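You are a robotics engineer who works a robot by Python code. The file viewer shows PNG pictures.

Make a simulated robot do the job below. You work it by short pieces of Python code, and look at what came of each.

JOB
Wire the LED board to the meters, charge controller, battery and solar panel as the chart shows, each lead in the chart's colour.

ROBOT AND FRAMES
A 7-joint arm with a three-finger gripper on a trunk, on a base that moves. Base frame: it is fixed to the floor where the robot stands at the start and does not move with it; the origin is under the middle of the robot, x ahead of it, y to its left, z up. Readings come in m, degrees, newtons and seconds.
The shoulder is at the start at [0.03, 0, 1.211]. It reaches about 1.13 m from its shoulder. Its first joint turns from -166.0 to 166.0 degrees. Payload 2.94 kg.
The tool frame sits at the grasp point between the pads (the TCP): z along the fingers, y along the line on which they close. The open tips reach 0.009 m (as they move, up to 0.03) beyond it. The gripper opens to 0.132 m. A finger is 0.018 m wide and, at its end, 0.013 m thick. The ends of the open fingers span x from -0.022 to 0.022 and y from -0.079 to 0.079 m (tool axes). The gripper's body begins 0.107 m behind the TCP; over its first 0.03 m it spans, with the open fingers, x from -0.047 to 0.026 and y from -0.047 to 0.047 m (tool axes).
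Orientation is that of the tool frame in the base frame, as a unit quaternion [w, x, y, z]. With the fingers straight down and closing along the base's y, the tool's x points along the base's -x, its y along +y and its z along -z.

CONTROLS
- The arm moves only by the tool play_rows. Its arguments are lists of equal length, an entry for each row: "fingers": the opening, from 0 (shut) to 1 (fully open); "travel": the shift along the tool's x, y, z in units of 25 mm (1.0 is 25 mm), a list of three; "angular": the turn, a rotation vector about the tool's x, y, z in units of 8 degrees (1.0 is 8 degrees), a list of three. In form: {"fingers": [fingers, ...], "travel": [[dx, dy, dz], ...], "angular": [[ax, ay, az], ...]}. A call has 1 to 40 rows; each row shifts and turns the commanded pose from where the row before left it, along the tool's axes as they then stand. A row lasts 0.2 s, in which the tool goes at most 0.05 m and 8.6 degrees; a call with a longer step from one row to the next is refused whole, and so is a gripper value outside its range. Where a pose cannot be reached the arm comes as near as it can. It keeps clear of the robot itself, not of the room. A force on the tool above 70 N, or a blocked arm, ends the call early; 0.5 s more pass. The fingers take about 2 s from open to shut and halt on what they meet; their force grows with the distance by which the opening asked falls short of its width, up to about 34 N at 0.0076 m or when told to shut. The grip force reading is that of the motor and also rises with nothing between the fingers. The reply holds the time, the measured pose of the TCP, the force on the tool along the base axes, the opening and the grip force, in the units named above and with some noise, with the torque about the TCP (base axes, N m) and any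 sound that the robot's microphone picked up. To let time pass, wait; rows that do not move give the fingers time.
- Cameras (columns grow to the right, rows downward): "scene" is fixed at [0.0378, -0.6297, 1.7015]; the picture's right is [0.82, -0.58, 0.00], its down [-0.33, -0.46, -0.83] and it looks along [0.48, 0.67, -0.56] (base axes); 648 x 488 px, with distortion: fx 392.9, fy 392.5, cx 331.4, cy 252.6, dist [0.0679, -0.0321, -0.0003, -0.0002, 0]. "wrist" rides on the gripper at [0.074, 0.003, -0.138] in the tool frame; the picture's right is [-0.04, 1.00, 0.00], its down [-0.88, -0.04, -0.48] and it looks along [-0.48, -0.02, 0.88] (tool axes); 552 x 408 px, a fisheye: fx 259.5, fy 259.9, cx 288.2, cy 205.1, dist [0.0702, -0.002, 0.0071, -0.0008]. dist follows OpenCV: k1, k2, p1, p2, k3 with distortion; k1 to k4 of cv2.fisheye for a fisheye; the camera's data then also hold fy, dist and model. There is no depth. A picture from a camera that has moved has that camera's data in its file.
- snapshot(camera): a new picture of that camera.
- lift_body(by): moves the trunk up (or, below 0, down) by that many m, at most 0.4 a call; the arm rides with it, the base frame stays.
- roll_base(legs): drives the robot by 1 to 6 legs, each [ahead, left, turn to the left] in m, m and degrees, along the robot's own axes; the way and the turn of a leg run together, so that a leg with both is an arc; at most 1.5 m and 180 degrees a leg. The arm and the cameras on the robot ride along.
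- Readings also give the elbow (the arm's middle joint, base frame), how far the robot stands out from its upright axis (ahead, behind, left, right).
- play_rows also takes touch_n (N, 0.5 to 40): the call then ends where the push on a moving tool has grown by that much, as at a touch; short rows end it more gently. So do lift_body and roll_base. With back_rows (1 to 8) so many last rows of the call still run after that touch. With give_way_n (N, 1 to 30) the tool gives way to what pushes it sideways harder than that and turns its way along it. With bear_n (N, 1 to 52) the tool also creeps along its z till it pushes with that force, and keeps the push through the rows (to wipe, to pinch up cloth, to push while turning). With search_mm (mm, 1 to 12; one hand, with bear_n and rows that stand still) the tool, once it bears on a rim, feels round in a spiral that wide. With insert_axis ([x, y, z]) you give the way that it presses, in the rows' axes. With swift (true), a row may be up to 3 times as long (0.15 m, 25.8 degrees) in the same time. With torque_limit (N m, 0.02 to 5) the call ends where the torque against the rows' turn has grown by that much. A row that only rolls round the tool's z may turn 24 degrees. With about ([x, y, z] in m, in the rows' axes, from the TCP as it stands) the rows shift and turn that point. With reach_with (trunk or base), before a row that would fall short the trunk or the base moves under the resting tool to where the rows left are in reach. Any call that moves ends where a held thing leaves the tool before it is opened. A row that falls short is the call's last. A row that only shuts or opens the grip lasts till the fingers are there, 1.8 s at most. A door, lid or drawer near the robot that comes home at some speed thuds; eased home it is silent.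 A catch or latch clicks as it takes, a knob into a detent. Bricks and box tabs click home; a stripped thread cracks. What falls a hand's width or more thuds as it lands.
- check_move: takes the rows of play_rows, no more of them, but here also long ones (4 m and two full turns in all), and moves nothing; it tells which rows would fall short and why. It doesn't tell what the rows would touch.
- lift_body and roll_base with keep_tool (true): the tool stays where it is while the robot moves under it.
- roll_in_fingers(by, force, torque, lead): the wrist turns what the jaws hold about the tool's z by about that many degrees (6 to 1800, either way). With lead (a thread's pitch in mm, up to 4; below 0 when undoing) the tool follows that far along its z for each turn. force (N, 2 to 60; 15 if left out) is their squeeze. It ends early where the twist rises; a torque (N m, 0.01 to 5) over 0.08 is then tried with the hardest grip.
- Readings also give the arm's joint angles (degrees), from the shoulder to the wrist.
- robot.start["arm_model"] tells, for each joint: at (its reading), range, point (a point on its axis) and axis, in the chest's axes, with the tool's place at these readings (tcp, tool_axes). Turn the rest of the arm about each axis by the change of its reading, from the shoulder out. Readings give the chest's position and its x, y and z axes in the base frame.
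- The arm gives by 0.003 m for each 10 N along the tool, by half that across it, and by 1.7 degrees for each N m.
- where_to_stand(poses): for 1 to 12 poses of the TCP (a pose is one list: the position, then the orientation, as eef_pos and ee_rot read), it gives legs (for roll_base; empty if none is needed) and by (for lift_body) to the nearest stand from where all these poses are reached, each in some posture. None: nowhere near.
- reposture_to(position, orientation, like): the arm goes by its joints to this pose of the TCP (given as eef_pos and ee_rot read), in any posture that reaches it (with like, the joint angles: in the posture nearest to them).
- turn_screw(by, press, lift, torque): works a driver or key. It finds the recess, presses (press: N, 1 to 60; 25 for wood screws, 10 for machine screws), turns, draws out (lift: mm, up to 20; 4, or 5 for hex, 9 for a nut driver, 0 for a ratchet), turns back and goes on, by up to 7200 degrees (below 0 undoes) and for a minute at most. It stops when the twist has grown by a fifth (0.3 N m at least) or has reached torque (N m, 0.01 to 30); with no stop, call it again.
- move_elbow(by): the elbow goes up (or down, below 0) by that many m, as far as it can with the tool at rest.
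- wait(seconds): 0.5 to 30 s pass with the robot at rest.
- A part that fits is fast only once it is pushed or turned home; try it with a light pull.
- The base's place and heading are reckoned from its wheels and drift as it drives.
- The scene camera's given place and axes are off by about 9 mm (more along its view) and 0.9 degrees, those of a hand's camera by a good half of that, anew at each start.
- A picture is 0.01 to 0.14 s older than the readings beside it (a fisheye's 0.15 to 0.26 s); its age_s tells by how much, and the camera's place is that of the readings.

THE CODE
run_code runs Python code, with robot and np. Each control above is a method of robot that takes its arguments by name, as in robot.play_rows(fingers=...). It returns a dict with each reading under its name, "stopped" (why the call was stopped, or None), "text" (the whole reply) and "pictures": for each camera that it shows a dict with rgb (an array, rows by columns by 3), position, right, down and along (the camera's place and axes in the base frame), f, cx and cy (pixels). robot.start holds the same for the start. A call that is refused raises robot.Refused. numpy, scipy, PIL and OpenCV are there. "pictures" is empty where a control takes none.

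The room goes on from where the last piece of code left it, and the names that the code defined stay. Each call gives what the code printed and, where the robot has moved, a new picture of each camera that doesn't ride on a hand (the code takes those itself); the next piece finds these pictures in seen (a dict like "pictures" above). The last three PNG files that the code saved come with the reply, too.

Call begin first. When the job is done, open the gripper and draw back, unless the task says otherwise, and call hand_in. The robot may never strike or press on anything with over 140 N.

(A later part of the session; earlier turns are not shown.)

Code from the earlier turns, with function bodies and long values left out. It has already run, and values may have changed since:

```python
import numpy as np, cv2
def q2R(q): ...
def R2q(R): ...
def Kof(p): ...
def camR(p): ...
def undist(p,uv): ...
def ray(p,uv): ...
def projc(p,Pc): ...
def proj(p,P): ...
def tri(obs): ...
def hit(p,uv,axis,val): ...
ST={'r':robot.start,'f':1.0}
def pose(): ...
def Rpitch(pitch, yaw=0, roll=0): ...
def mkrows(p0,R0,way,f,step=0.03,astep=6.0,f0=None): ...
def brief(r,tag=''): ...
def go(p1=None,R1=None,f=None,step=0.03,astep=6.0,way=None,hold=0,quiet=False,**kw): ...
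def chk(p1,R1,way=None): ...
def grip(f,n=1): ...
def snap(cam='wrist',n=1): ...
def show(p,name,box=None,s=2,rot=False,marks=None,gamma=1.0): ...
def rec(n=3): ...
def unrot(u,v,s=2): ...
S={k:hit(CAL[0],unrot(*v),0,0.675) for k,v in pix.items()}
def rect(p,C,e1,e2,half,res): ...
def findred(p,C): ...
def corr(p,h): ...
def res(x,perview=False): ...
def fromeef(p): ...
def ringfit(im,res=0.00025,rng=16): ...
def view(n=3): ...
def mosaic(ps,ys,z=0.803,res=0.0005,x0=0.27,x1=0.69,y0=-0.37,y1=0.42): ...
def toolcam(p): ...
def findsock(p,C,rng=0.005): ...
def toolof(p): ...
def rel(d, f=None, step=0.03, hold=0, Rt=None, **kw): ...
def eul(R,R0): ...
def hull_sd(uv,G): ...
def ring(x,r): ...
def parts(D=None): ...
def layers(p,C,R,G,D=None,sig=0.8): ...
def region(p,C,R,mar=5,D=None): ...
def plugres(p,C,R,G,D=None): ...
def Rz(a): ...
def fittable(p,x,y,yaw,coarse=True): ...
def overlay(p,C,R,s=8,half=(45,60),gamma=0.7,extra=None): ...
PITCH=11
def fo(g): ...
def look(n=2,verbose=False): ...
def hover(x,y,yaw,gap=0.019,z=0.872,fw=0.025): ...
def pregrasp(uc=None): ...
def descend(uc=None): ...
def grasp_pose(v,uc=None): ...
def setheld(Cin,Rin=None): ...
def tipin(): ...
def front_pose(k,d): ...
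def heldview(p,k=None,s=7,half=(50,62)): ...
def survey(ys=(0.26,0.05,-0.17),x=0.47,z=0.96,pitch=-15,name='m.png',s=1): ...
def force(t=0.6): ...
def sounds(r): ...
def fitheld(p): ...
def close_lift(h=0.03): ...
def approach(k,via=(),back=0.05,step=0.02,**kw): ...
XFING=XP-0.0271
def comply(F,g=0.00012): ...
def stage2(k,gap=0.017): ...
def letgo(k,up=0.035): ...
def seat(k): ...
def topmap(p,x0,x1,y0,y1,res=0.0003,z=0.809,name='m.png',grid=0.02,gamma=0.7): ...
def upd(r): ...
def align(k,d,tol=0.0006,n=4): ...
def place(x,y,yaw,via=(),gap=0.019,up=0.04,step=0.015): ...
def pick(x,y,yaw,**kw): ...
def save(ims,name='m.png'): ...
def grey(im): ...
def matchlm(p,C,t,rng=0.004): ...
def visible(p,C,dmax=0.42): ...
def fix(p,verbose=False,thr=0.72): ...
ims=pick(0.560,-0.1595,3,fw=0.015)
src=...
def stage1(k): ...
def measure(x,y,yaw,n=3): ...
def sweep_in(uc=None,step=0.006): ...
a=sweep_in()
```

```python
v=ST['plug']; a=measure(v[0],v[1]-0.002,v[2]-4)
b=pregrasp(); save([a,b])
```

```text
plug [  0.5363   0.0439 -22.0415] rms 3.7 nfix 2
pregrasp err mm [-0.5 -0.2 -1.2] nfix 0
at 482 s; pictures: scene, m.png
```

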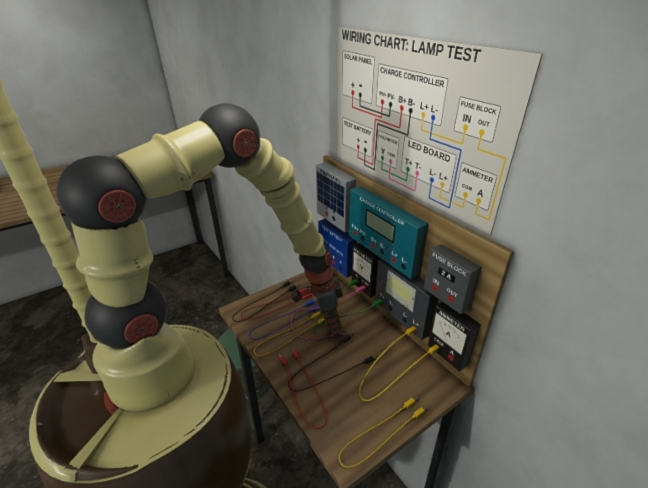

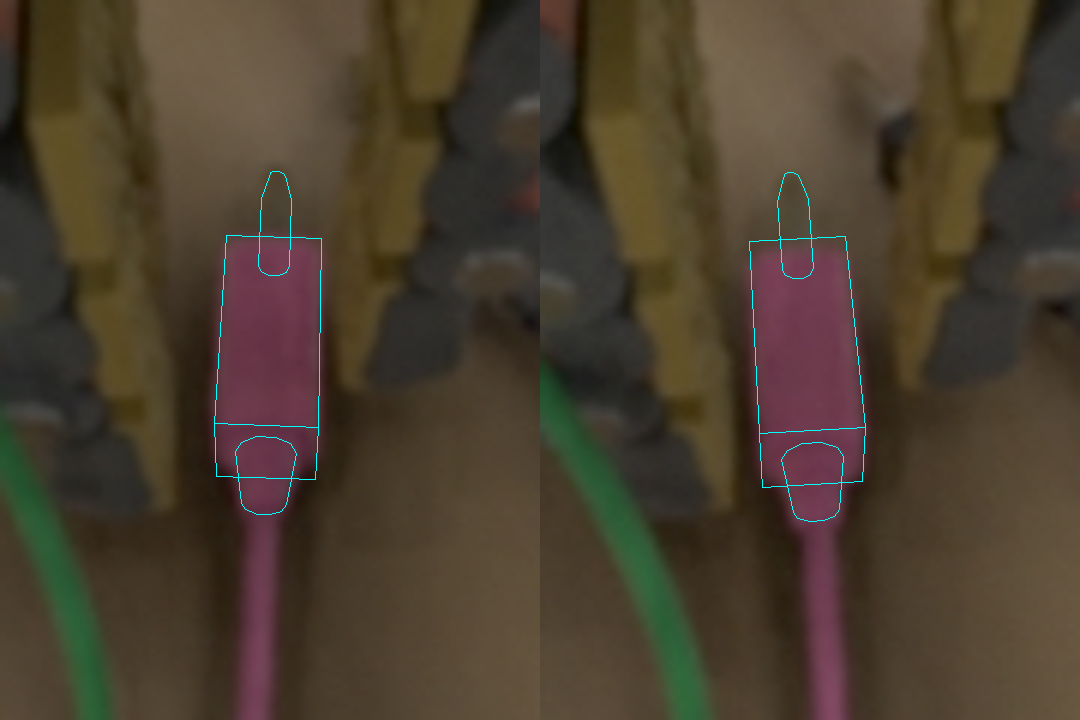

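```python
a=descend(); b=close_lift(0.018)
go([0.535,-0.03,0.86],Rpitch(11,-10),step=0.01)
c=approach('T-',via=[[0.56,-0.036,0.92]]); save([a,b,c],'a.png')
if abs(ST['r']['finger_gap']-0.012)<0.001: seat('T-')
```

```text
t 485.9 p [0.5283 0.0486 0.8333] F [0.1, -1.1, 0.1] T [0.02, 0.0, -0.02] gap 0.0185 grip 0.0 | stop: stopped in row 15: the force on the tool changed by as much as was asked; the commanded pose now lies on the row's line, as far along as the tool got
down err mm [-0.8 -0.4  2. ] eef z 0.8333
grip t 487.7 p [0.5279 0.0483 0.8332] F [0.3, -0.7, 0.8] T [0.01, 0.0, 0.01] gap 0.012 grip 33.9 | stop: None
held: du mm -1.5 rms 4.5 gap 0.012
 t 491.3 p [ 0.5372 -0.031   0.859 ] F [-0.4, -0.6, -0.2] T [0.02, 0.02, 0.01] gap 0.012 grip 34.4 | stop: None
  joints [3.5, 17.3, 39.9, 89.4, 1.8, 21.7, -5.3] F [0.6, -0.2, 0.4]
  align T- tip err mm [ 7.6 -0.3 -1.3] deg [ 0.1  0.5 -0.2] nfix 24
  align T- tip err mm [ 0.3 -0.6  0.5] deg [ 0.1  0.3 -0.2] nfix 23
  align T- tip err mm [ 0.1  0.5 -0.5] deg [ 0.1  0.3 -0.2] nfix 23
  stage1 [[-0.9, -0.3, 0.1], [-2.1, 0.6, -1.0], [-4.1, -0.8, -0.9], [-2.9, -0.8, 0.1], [-3.0, -0.9, -0.8]] 
  depth mm [ 7.7  0.  -0.1] nfix 20
grip t 507.4 p [ 0.6469 -0.0328  0.9247] F [-0.2, 1.0, 0.4] T [0.0, -0.01, -0.04] gap 0.0166 grip 0.1 | stop: None
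grip t 509.8 p [ 0.6395 -0.0331  0.9243] F [-0.8, -0.5, 0.3] T [0.0, 0.03, 0.03] gap 0.0121 grip 33.8 | stop: None
   HEARD snap t 519.6
  stage2 [(-3.8, 0.6394), (-3.7, 0.6394), (-5.4, 0.6399), (-8.5, 0.6408), (-9.3, 0.6416), (-12.5, 0.6421), (-9.3, 0.6463), (-9.4, 0.6457), (-10.7, 0.6461), (-14.1, 0.6463), (-20.2, 0.6465)] F [-20.2  -2.2   6.7] 
  finger clearance mm 3.2 gap 0.0121
grip t 527.9 p [ 0.6459 -0.033   0.9246] F [0.3, 0.2, 0.7] T [0.01, -0.04, 0.0] gap 0.0187 grip 0.1 | stop: None
at 530 s; pictures: scene, a.png, m.png, w.png
```

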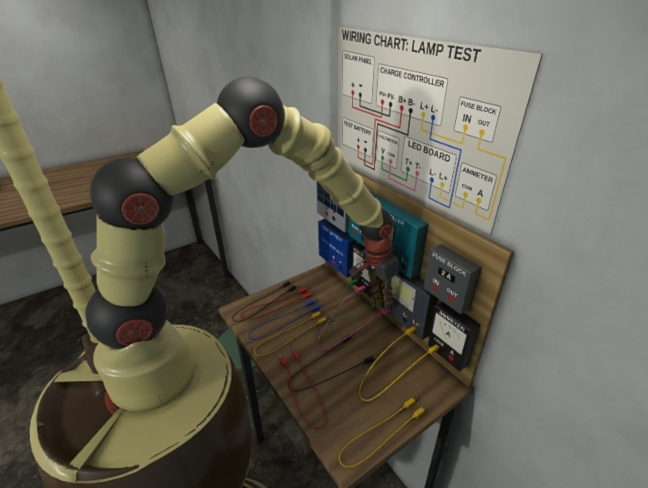

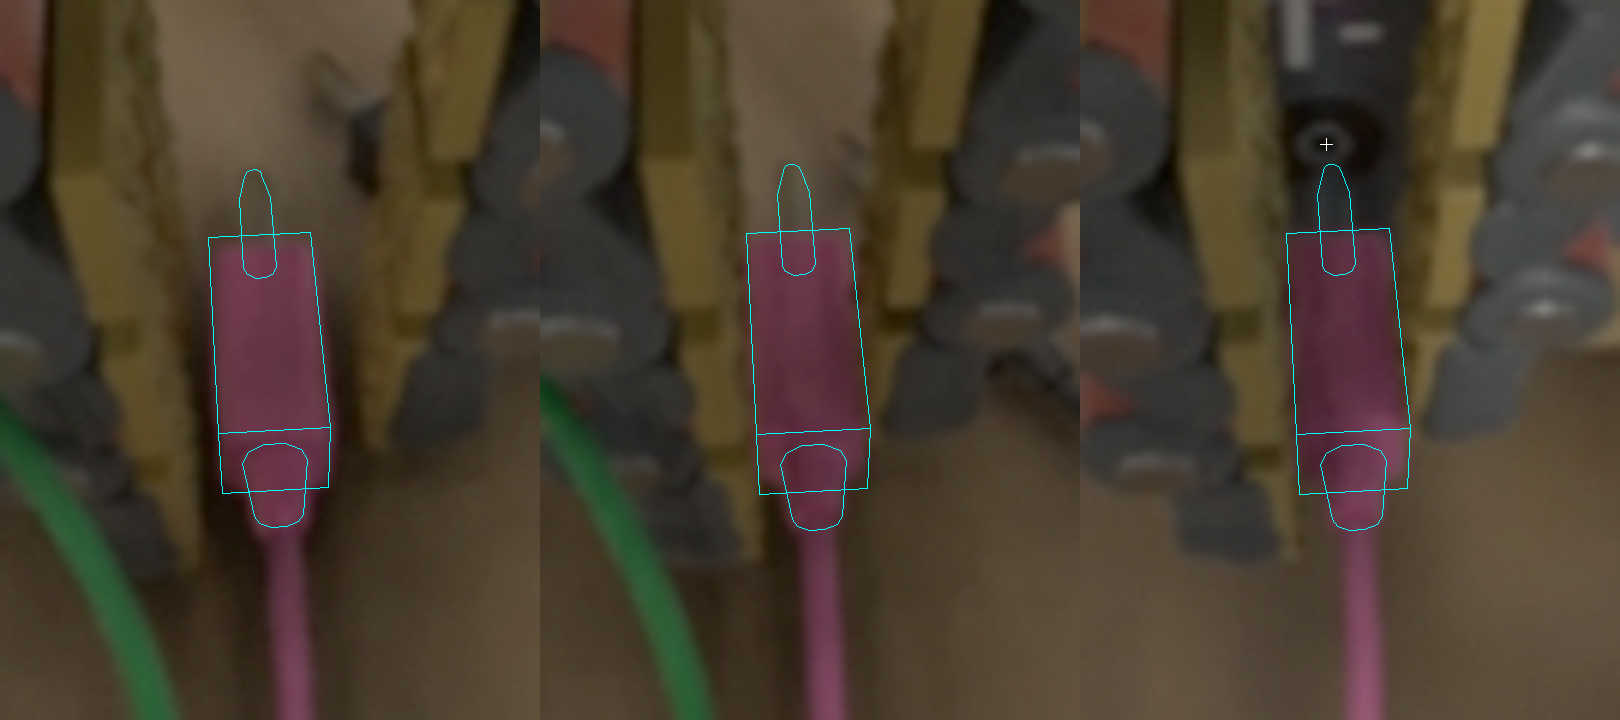

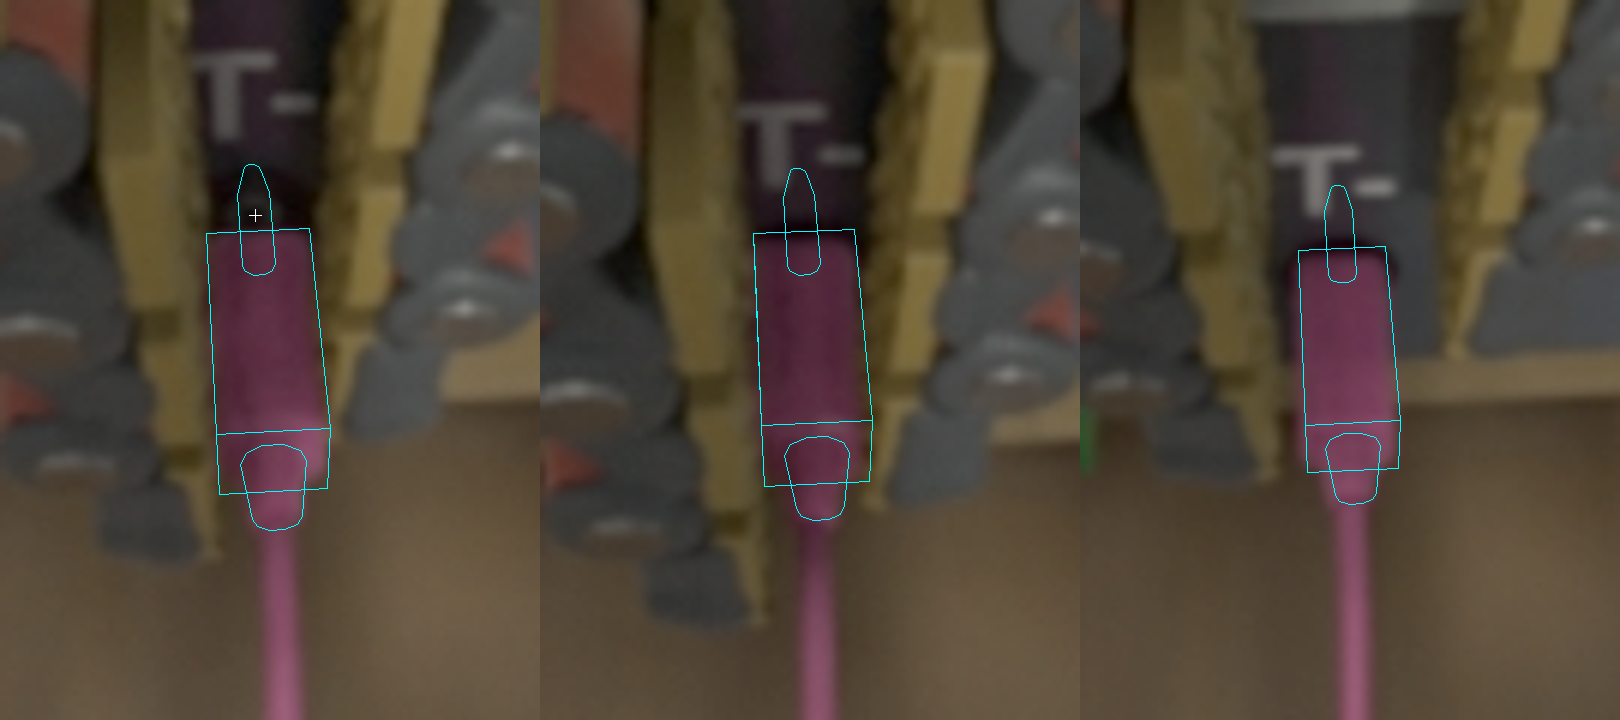

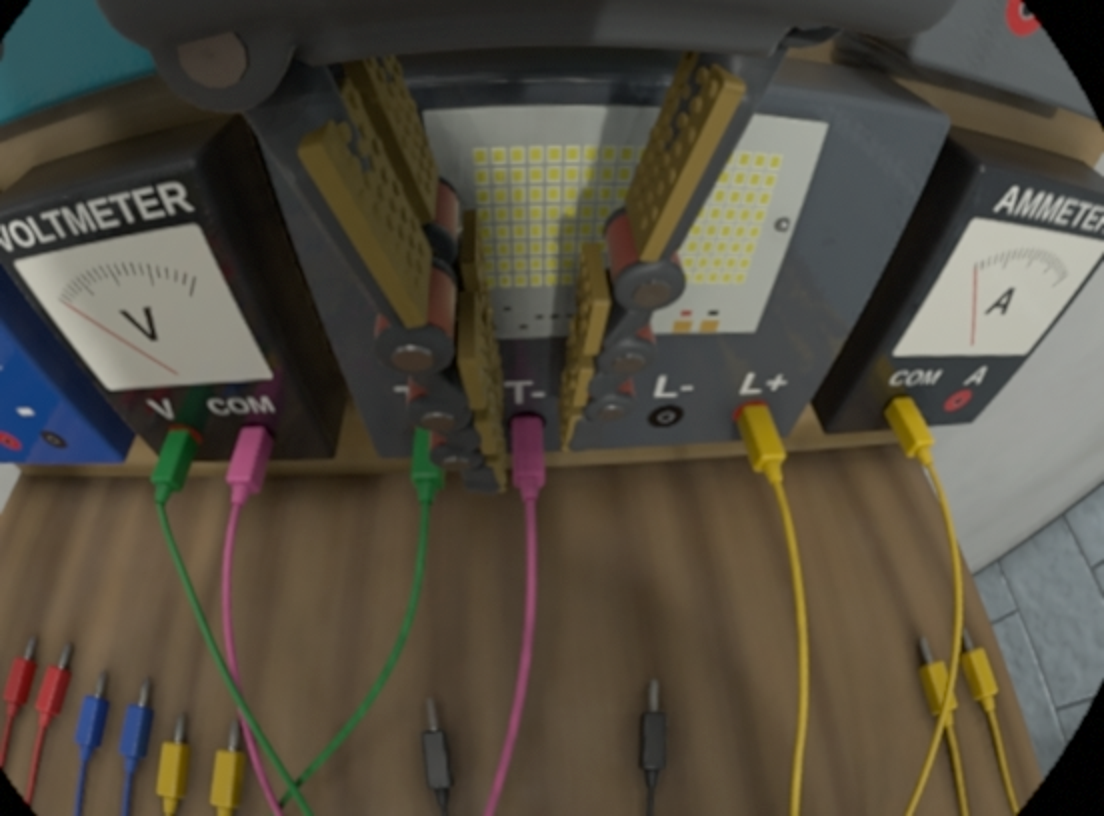

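```python
def reseat(k,via=()):
    R=Rpitch(PITCH); T=np.array([0.6455,S[k][1]+0.0015,S[k][2]+0.0245])
    go(way=[(np.array(v),R) for v in via]+[(T+[-0.003,0,0.035],R)],f=fo(0.019),step=0.015,hold=1,quiet=True)
    p=look(2); rel(T+[0,0,0.016]-p['tp'],quiet=True); p=look(2); e=T-p['tp']; print((e*1000).round(1))
    r=rel(e,step=0.002,touch_n=4,quiet=True)
    if r['stopped']: return
    grip(0,2); F=force(0.7)[0]; log=[]
    for i in range(8):
        rel(comply(F,0.0001)*[1,1,0.5]+[0.0015,0,0],step=0.001,quiet=True); F=force(0.7)[0]; log.append((round(float(F[0]),1),round(ST['r']['eef_pos'][0],4)))
        if F[0]<-19: break
    print(log); rel([F[0]*0.00035,0,-F[2]*0.0001],step=0.002,quiet=True)
    return letgo(k)
a=reseat('VCOM',via=[[0.63,-0.033,0.975],[0.63,0.085,0.975]]); save([a])
go([0.53,0.03,1.0],Rpitch(-5),f=fo(0.1)); p=look(3); show(p,'w.png',rot=True,s=2.5,gamma=0.8)
```

```text
[  0.1   0.4 -16. ]
grip t 537.8 p [0.6463 0.0861 0.9245] F [-0.5, 0.7, 0.5] T [-0.02, 0.02, 0.06] gap 0.012 grip 34.2 | stop: None
[(-1.9, 0.6463), (-4.5, 0.6463), (-6.6, 0.6463), (-11.2, 0.6464), (-14.0, 0.6468), (-18.5, 0.647), (-21.0, 0.6471)]
grip t 550.1 p [0.6446 0.0873 0.9255] F [-1.0, 0.4, -0.4] T [-0.04, -0.03, 0.0] gap 0.0191 grip 0.0 | stop: None
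 t 553.3 p [0.5306 0.033  1.0016] F [-0.4, -0.5, 0.0] T [0.0, 0.02, 0.01] gap 0.0995 grip 0.1 | stop: None
at 554 s; pictures: scene, m.png, w.png
```

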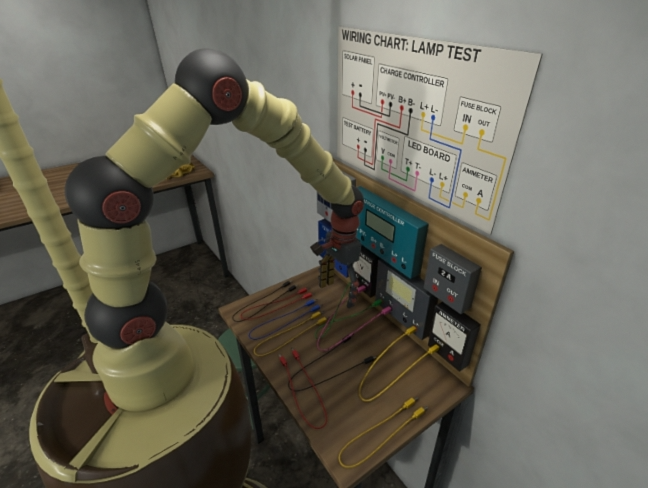

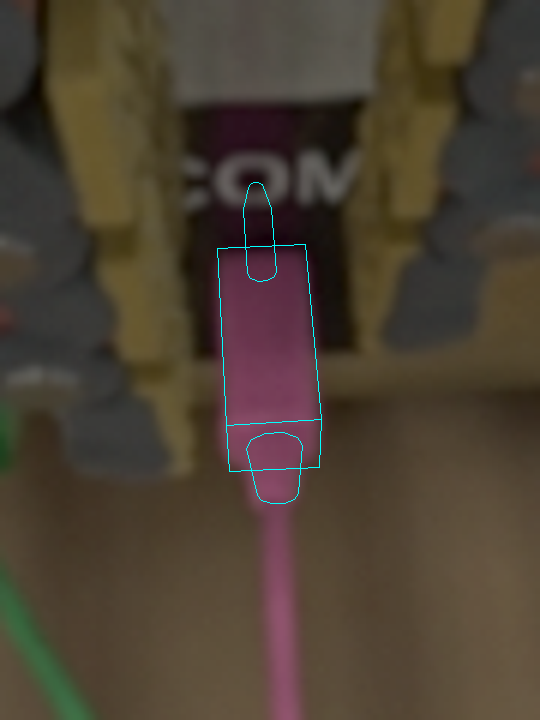

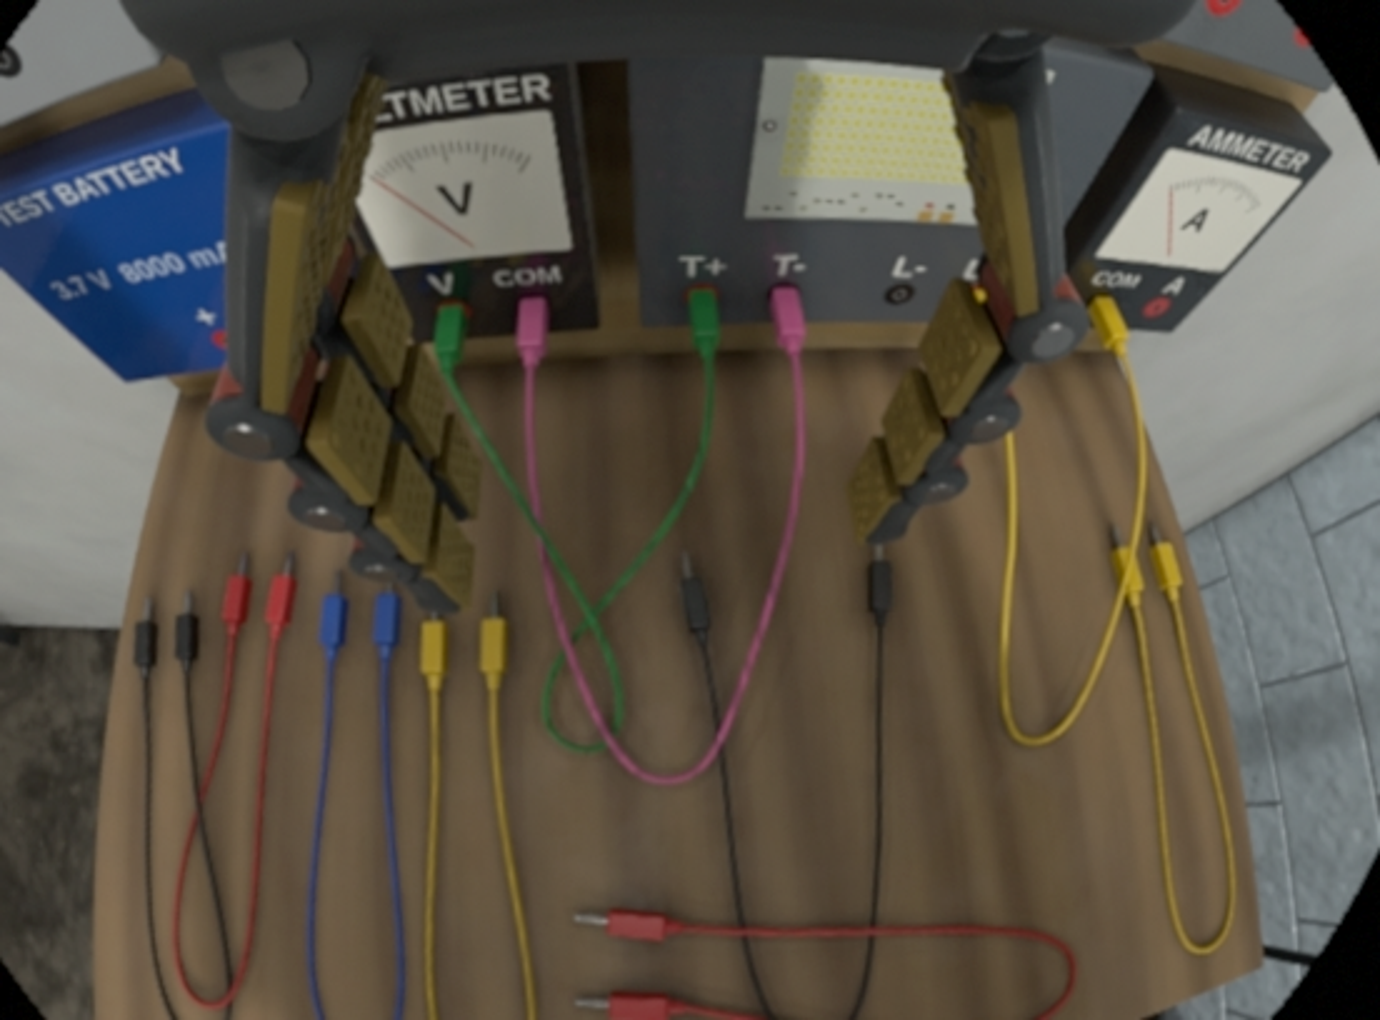

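```python
go(way=[(np.array([0.55,-0.15,1.0]),Rpitch(11)),(np.array([0.57,-0.26,0.96]),Rpitch(11))],f=fo(0.019),hold=1)
ims=pick(0.550,-0.2545,-1,fw=0.02)
if ims:
    ims.append(approach('A',via=[[0.55,-0.262,0.90]])); save(ims,'a.png')
    seat('A')
```

```text
t 557.3 p [ 0.5701 -0.2622  0.9586] F [-0.1, -0.4, -0.2] T [-0.02, -0.02, -0.04] gap 0.0188 grip 0.0 | stop: None
plug [ 0.5494 -0.2547 -0.4224] rms 9.3 nfix 8
pregrasp err mm [-0.9 -0.4  0.9] nfix 5
 t 564.6 p [ 0.541  -0.2535  0.8323] F [-0.3, -0.4, 0.7] T [-0.03, -0.02, -0.03] gap 0.0188 grip 0.2 | stop: stopped in row 15: the force on the tool changed by as much as was asked; the commanded pose now lies on the row's line, as far along as the tool got
down err mm [ 1.4 -0.1  0.4] eef z 0.8324
grip t 566.2 p [ 0.5394 -0.2535  0.8321] F [0.0, 0.6, 0.7] T [0.01, -0.01, 0.0] gap 0.0118 grip 33.5 | stop: None
held: du mm 1.0 rms 7.0 gap 0.0118
  joints [25.4, 23.7, 37.4, 80.6, 9.4, 28.2, -33.3] F [-0.5, 0.1, 0.1]
  align A tip err mm [ 7.7 -2.1 -0.5] deg [ 0.4  0.1 -0.1] nfix 7
  align A tip err mm [ 0.4 -0.3 -0. ] deg [ 0.3 -0.1 -0.1] nfix 8
  stage1 [[-0.1, 0.5, -1.1], [-0.4, 1.8, -2.3], [-1.6, 2.0, -0.3], [-2.7, 0.7, -0.3], [-3.3, 1.7, -0.1], [-4.1, -0.7, 0.2], [-8.5, -1.0, 2.1]] 
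  depth mm [11.   0.2 -0.7] nfix 6
grip t 586.4 p [ 0.6493 -0.2608  0.9268] F [-2.0, 0.1, 0.7] T [0.03, -0.01, 0.02] gap 0.0175 grip 0.0 | stop: None
grip t 589.0 p [ 0.6425 -0.2598  0.9257] F [0.4, 0.4, 0.3] T [0.02, 0.0, 0.04] gap 0.012 grip 33.9 | stop: None
   HEARD snap t 595.3
  stage2 [(-4.8, 0.6425), (-6.8, 0.6427), (-9.2, 0.6415), (-7.1, 0.645), (-7.8, 0.6465), (-10.7, 0.6463), (-13.3, 0.6464), (-16.4, 0.6465), (-18.6, 0.6466)] F [-18.6  -0.7   3.3] 
  finger clearance mm 2.7 gap 0.012
grip t 604.1 p [ 0.6458 -0.2591  0.9265] F [-1.7, -0.5, -0.3] T [0.01, 0.0, 0.01] gap 0.0188 grip 0.1 | stop: None
at 606 s; pictures: scene, a.png, m.png, w.png
```

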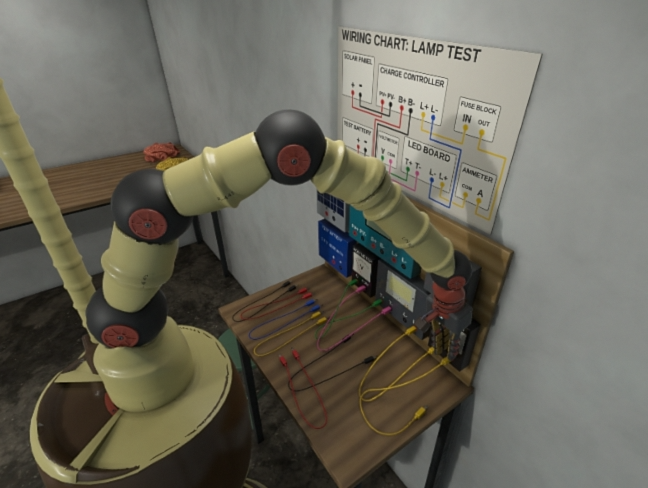

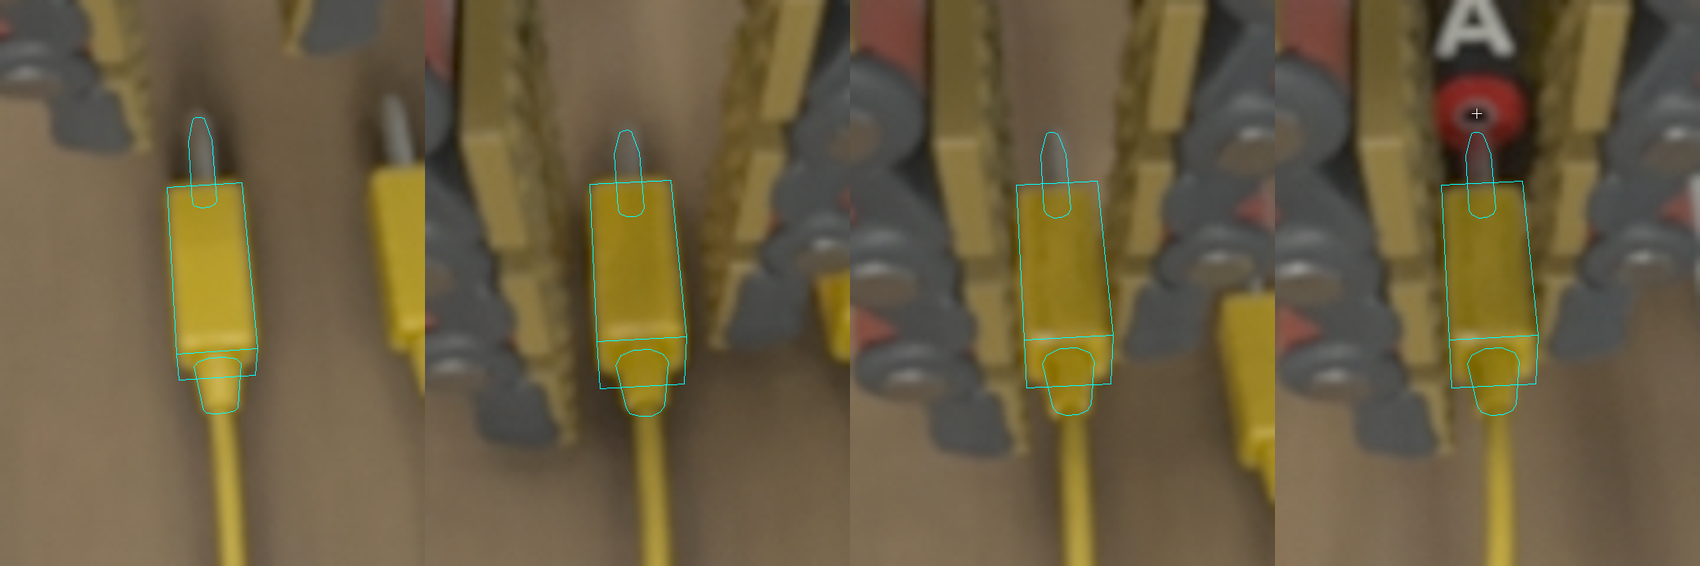

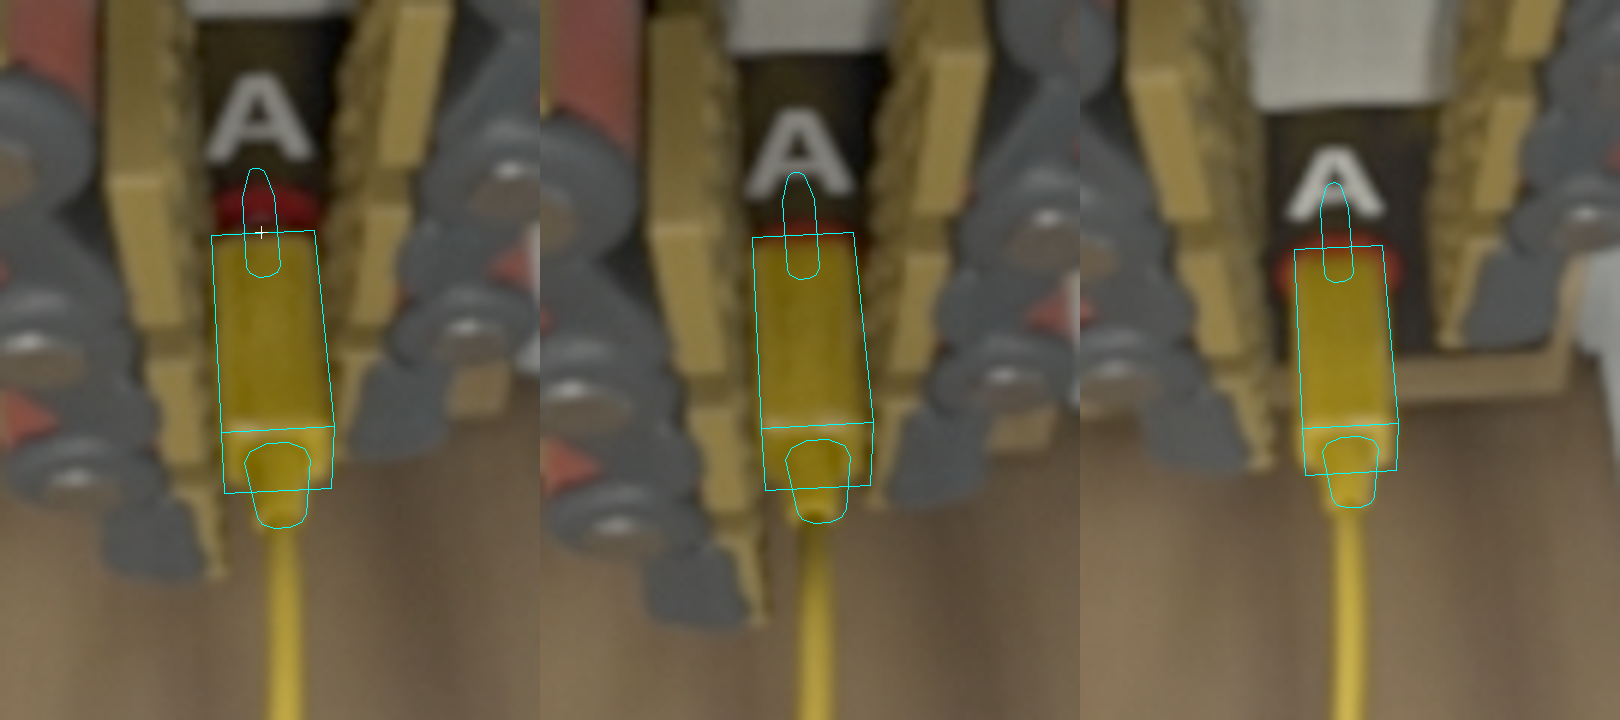

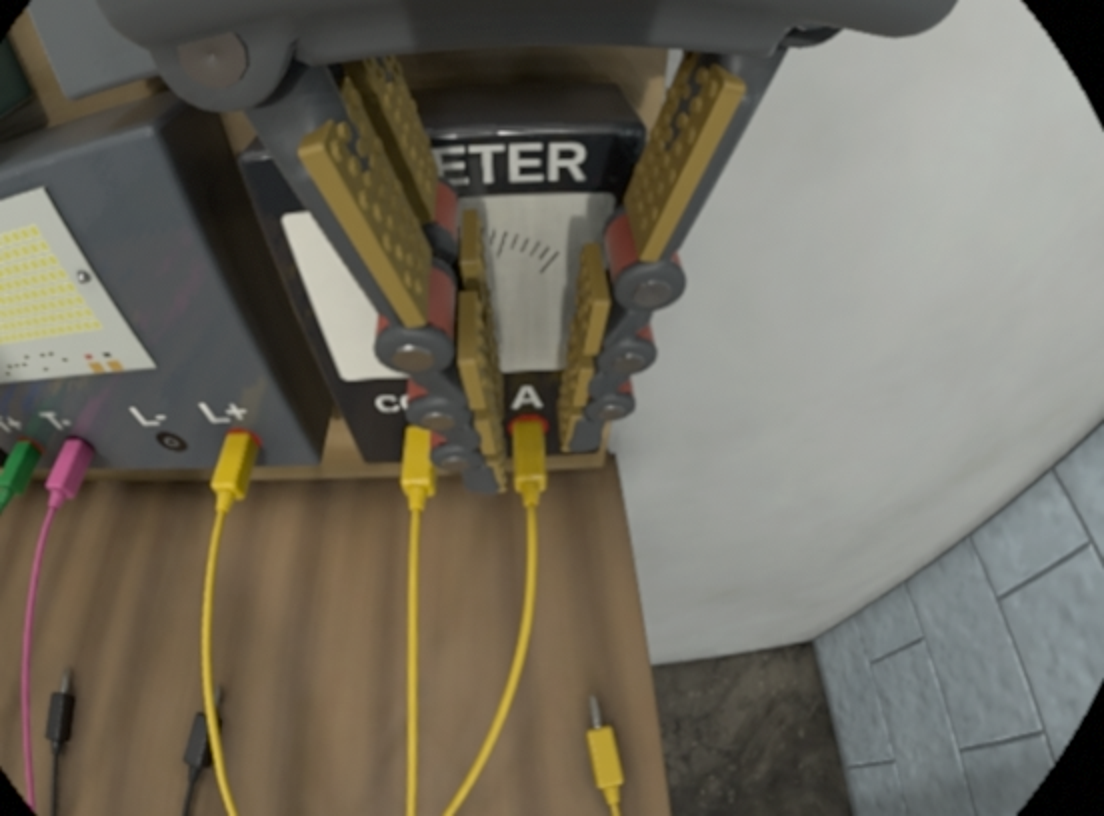

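```python
go([0.58,-0.295,0.96],Rpitch(11),quiet=True)
p=look(2); C=hit(p,proj(p,[0.555,-0.292,0.81])[0],2,0.81); topmap(p,0.48,0.62,-0.33,-0.2,name='t.png')
ims=pick(0.555,-0.292,3,fw=0.015)
if ims:
    ims.append(approach('OUT',via=[[0.55,-0.29,0.95],[0.56,-0.26,1.08]])); save(ims,'a.png'); show(ST['pv'],'w.png',rot=True,gamma=0.8)
```

```text
map: x=0.6199-row*0.0003, y=-0.1999-col*0.0003
plug [ 0.5511 -0.2896  6.4451] rms 9.7 nfix 5
pregrasp err mm [ 0.1  1.4 -0.8] nfix 4
 t 614.6 p [ 0.542  -0.2904  0.8309] F [0.4, -0.1, 0.7] T [-0.03, -0.01, 0.02] gap 0.0188 grip 0.1 | stop: stopped in row 14: the force on the tool changed by as much as was asked; the commanded pose now lies on the row's line, as far along as the tool got
down err mm [ 1.  -0.8  0.6] eef z 0.831
grip t 616.3 p [ 0.5431 -0.2882  0.8331] F [0.5, 0.0, 0.1] T [0.0, -0.01, -0.02] gap 0.012 grip 34.1 | stop: None
held: du mm 0.5 rms 8.3 gap 0.012
  joints [22.4, 11.2, 30.3, 84.4, 6.1, 43.8, -26.6] F [0.0, 0.1, 0.3]
  align OUT tip err mm [6.6 0.  0.7] deg [ 0.1  0.1 -0.1] nfix 11
  align OUT tip err mm [ 0.2  0.3 -1.6] deg [ 0.1  0.  -0.2] nfix 10
  align OUT tip err mm [0.4 0.1 0.4] deg [ 0.1  0.1 -0.1] nfix 10
at 625 s; pictures: scene, t.png, a.png, w.png
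```

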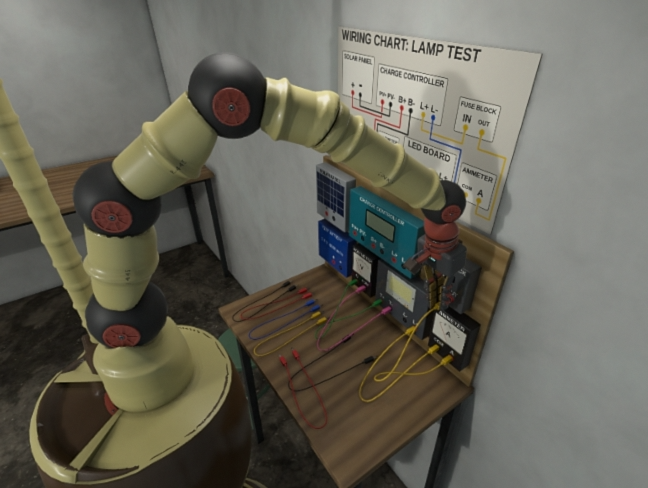

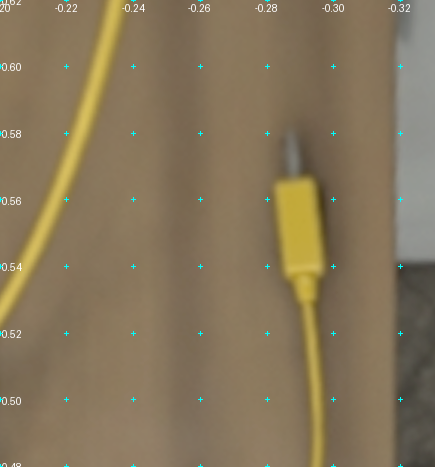

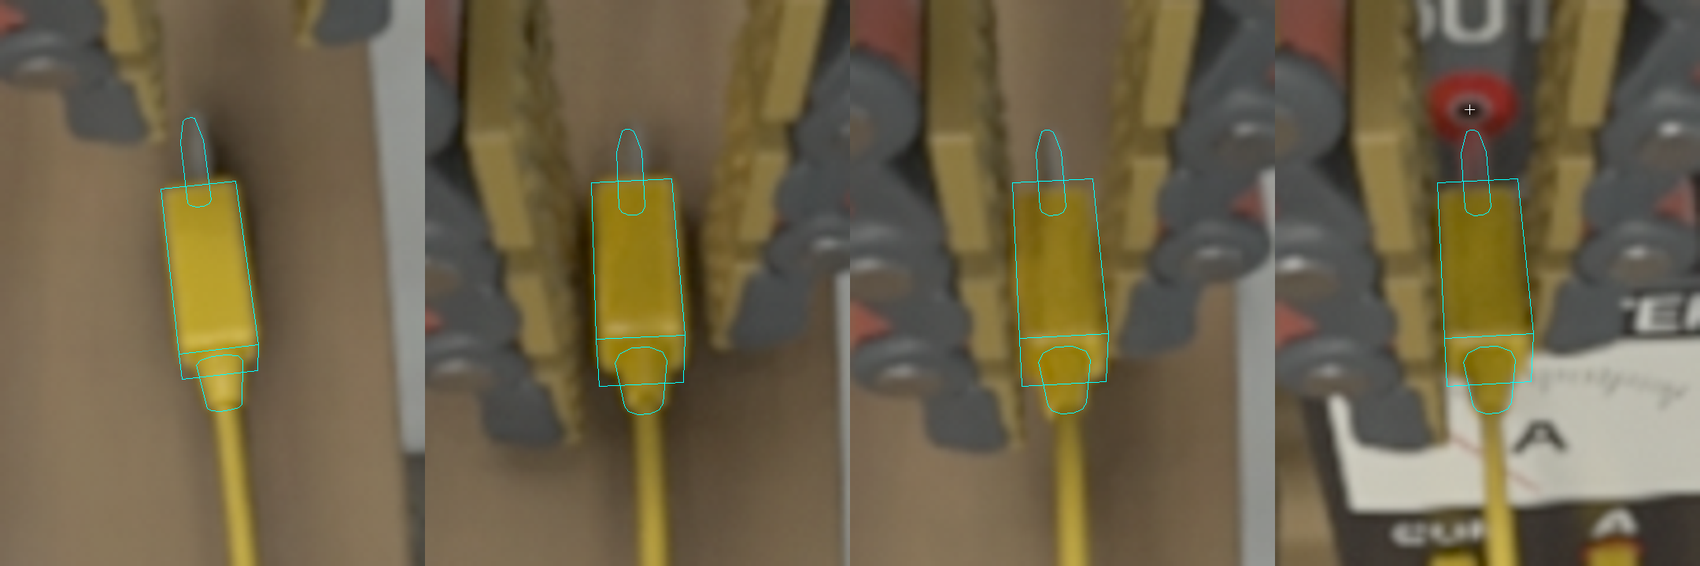

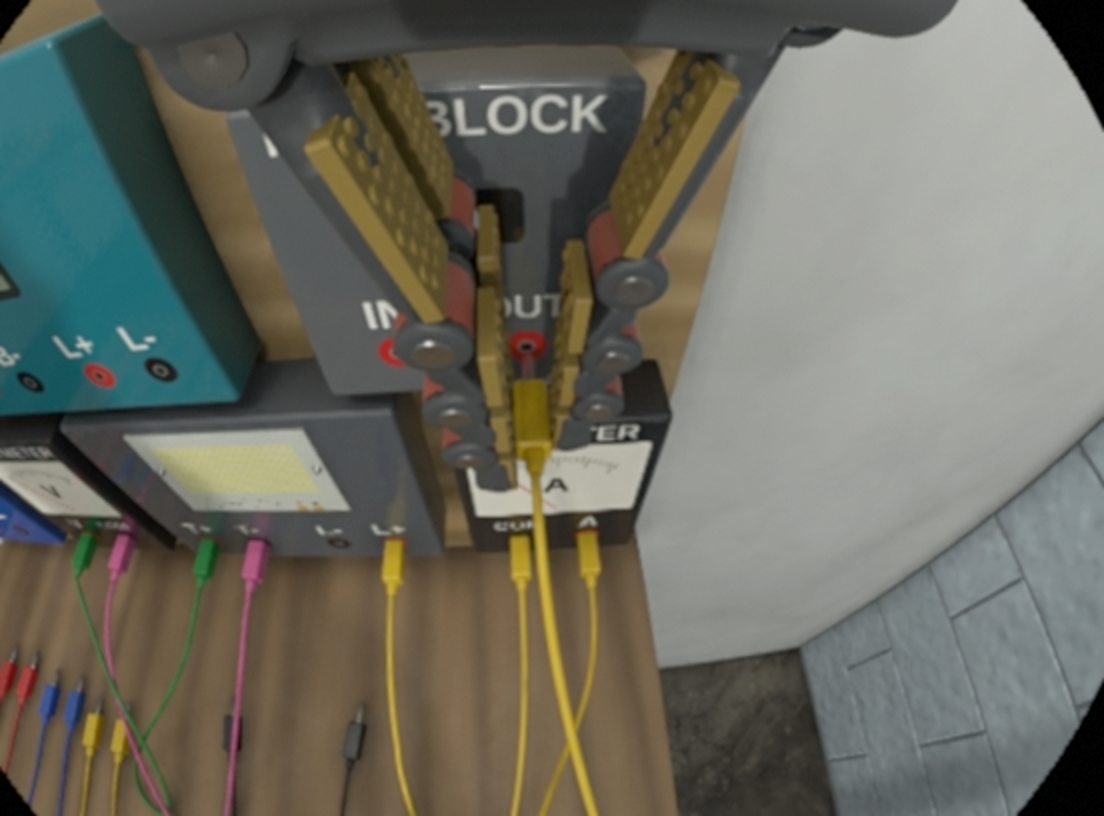

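```python
if seat('OUT'):
    go(way=[(np.array([0.55,-0.2,1.15]),Rpitch(11)),(np.array([0.50,0.0,1.08]),Rpitch(5))],f=fo(0.1)); p=look(3); show(p,'w.png',rot=True,s=2.5,gamma=0.8)
    show(snap('scene',3),'s.png',(215,230,495,480),5,gamma=0.7)
```

```text
stage1 [[0.6, 0.1, -0.4], [-0.2, 0.0, -1.5], [-1.0, 0.7, -0.7], [-5.3, -0.4, 0.4], [-2.5, -2.1, -0.2], [-4.8, -1.4, 1.5]] 
  depth mm [10.  -0.1  0.1] nfix 12
grip t 638.4 p [ 0.6454 -0.2209  1.1015] F [-0.1, 0.7, 0.3] T [0.0, -0.01, 0.0] gap 0.0172 grip 0.0 | stop: None
grip t 640.5 p [ 0.6401 -0.2226  1.1008] F [-0.1, 0.1, 1.0] T [-0.03, -0.03, 0.06] gap 0.0118 grip 34.6 | stop: None
   HEARD snap t 647.2
  stage2 [(-3.0, 0.6401), (-4.8, 0.64), (-7.4, 0.6402), (-9.5, 0.6433), (-6.1, 0.6467), (-9.9, 0.6474), (-11.3, 0.6475), (-15.3, 0.6476), (-17.7, 0.6476)] F [-17.7   0.1   3.8] 
  finger clearance mm 2.9 gap 0.0118
grip t 655.6 p [ 0.6469 -0.2221  1.0996] F [-0.1, -0.1, 0.5] T [0.02, 0.0, -0.01] gap 0.0188 grip 0.1 | stop: None
 t 660.3 p [0.5023 0.0029 1.0819] F [0.6, -0.2, 0.9] T [0.0, -0.02, -0.01] gap 0.1004 grip 0.1 | stop: None
at 661 s; pictures: scene, m.png, w.png, s.png
```

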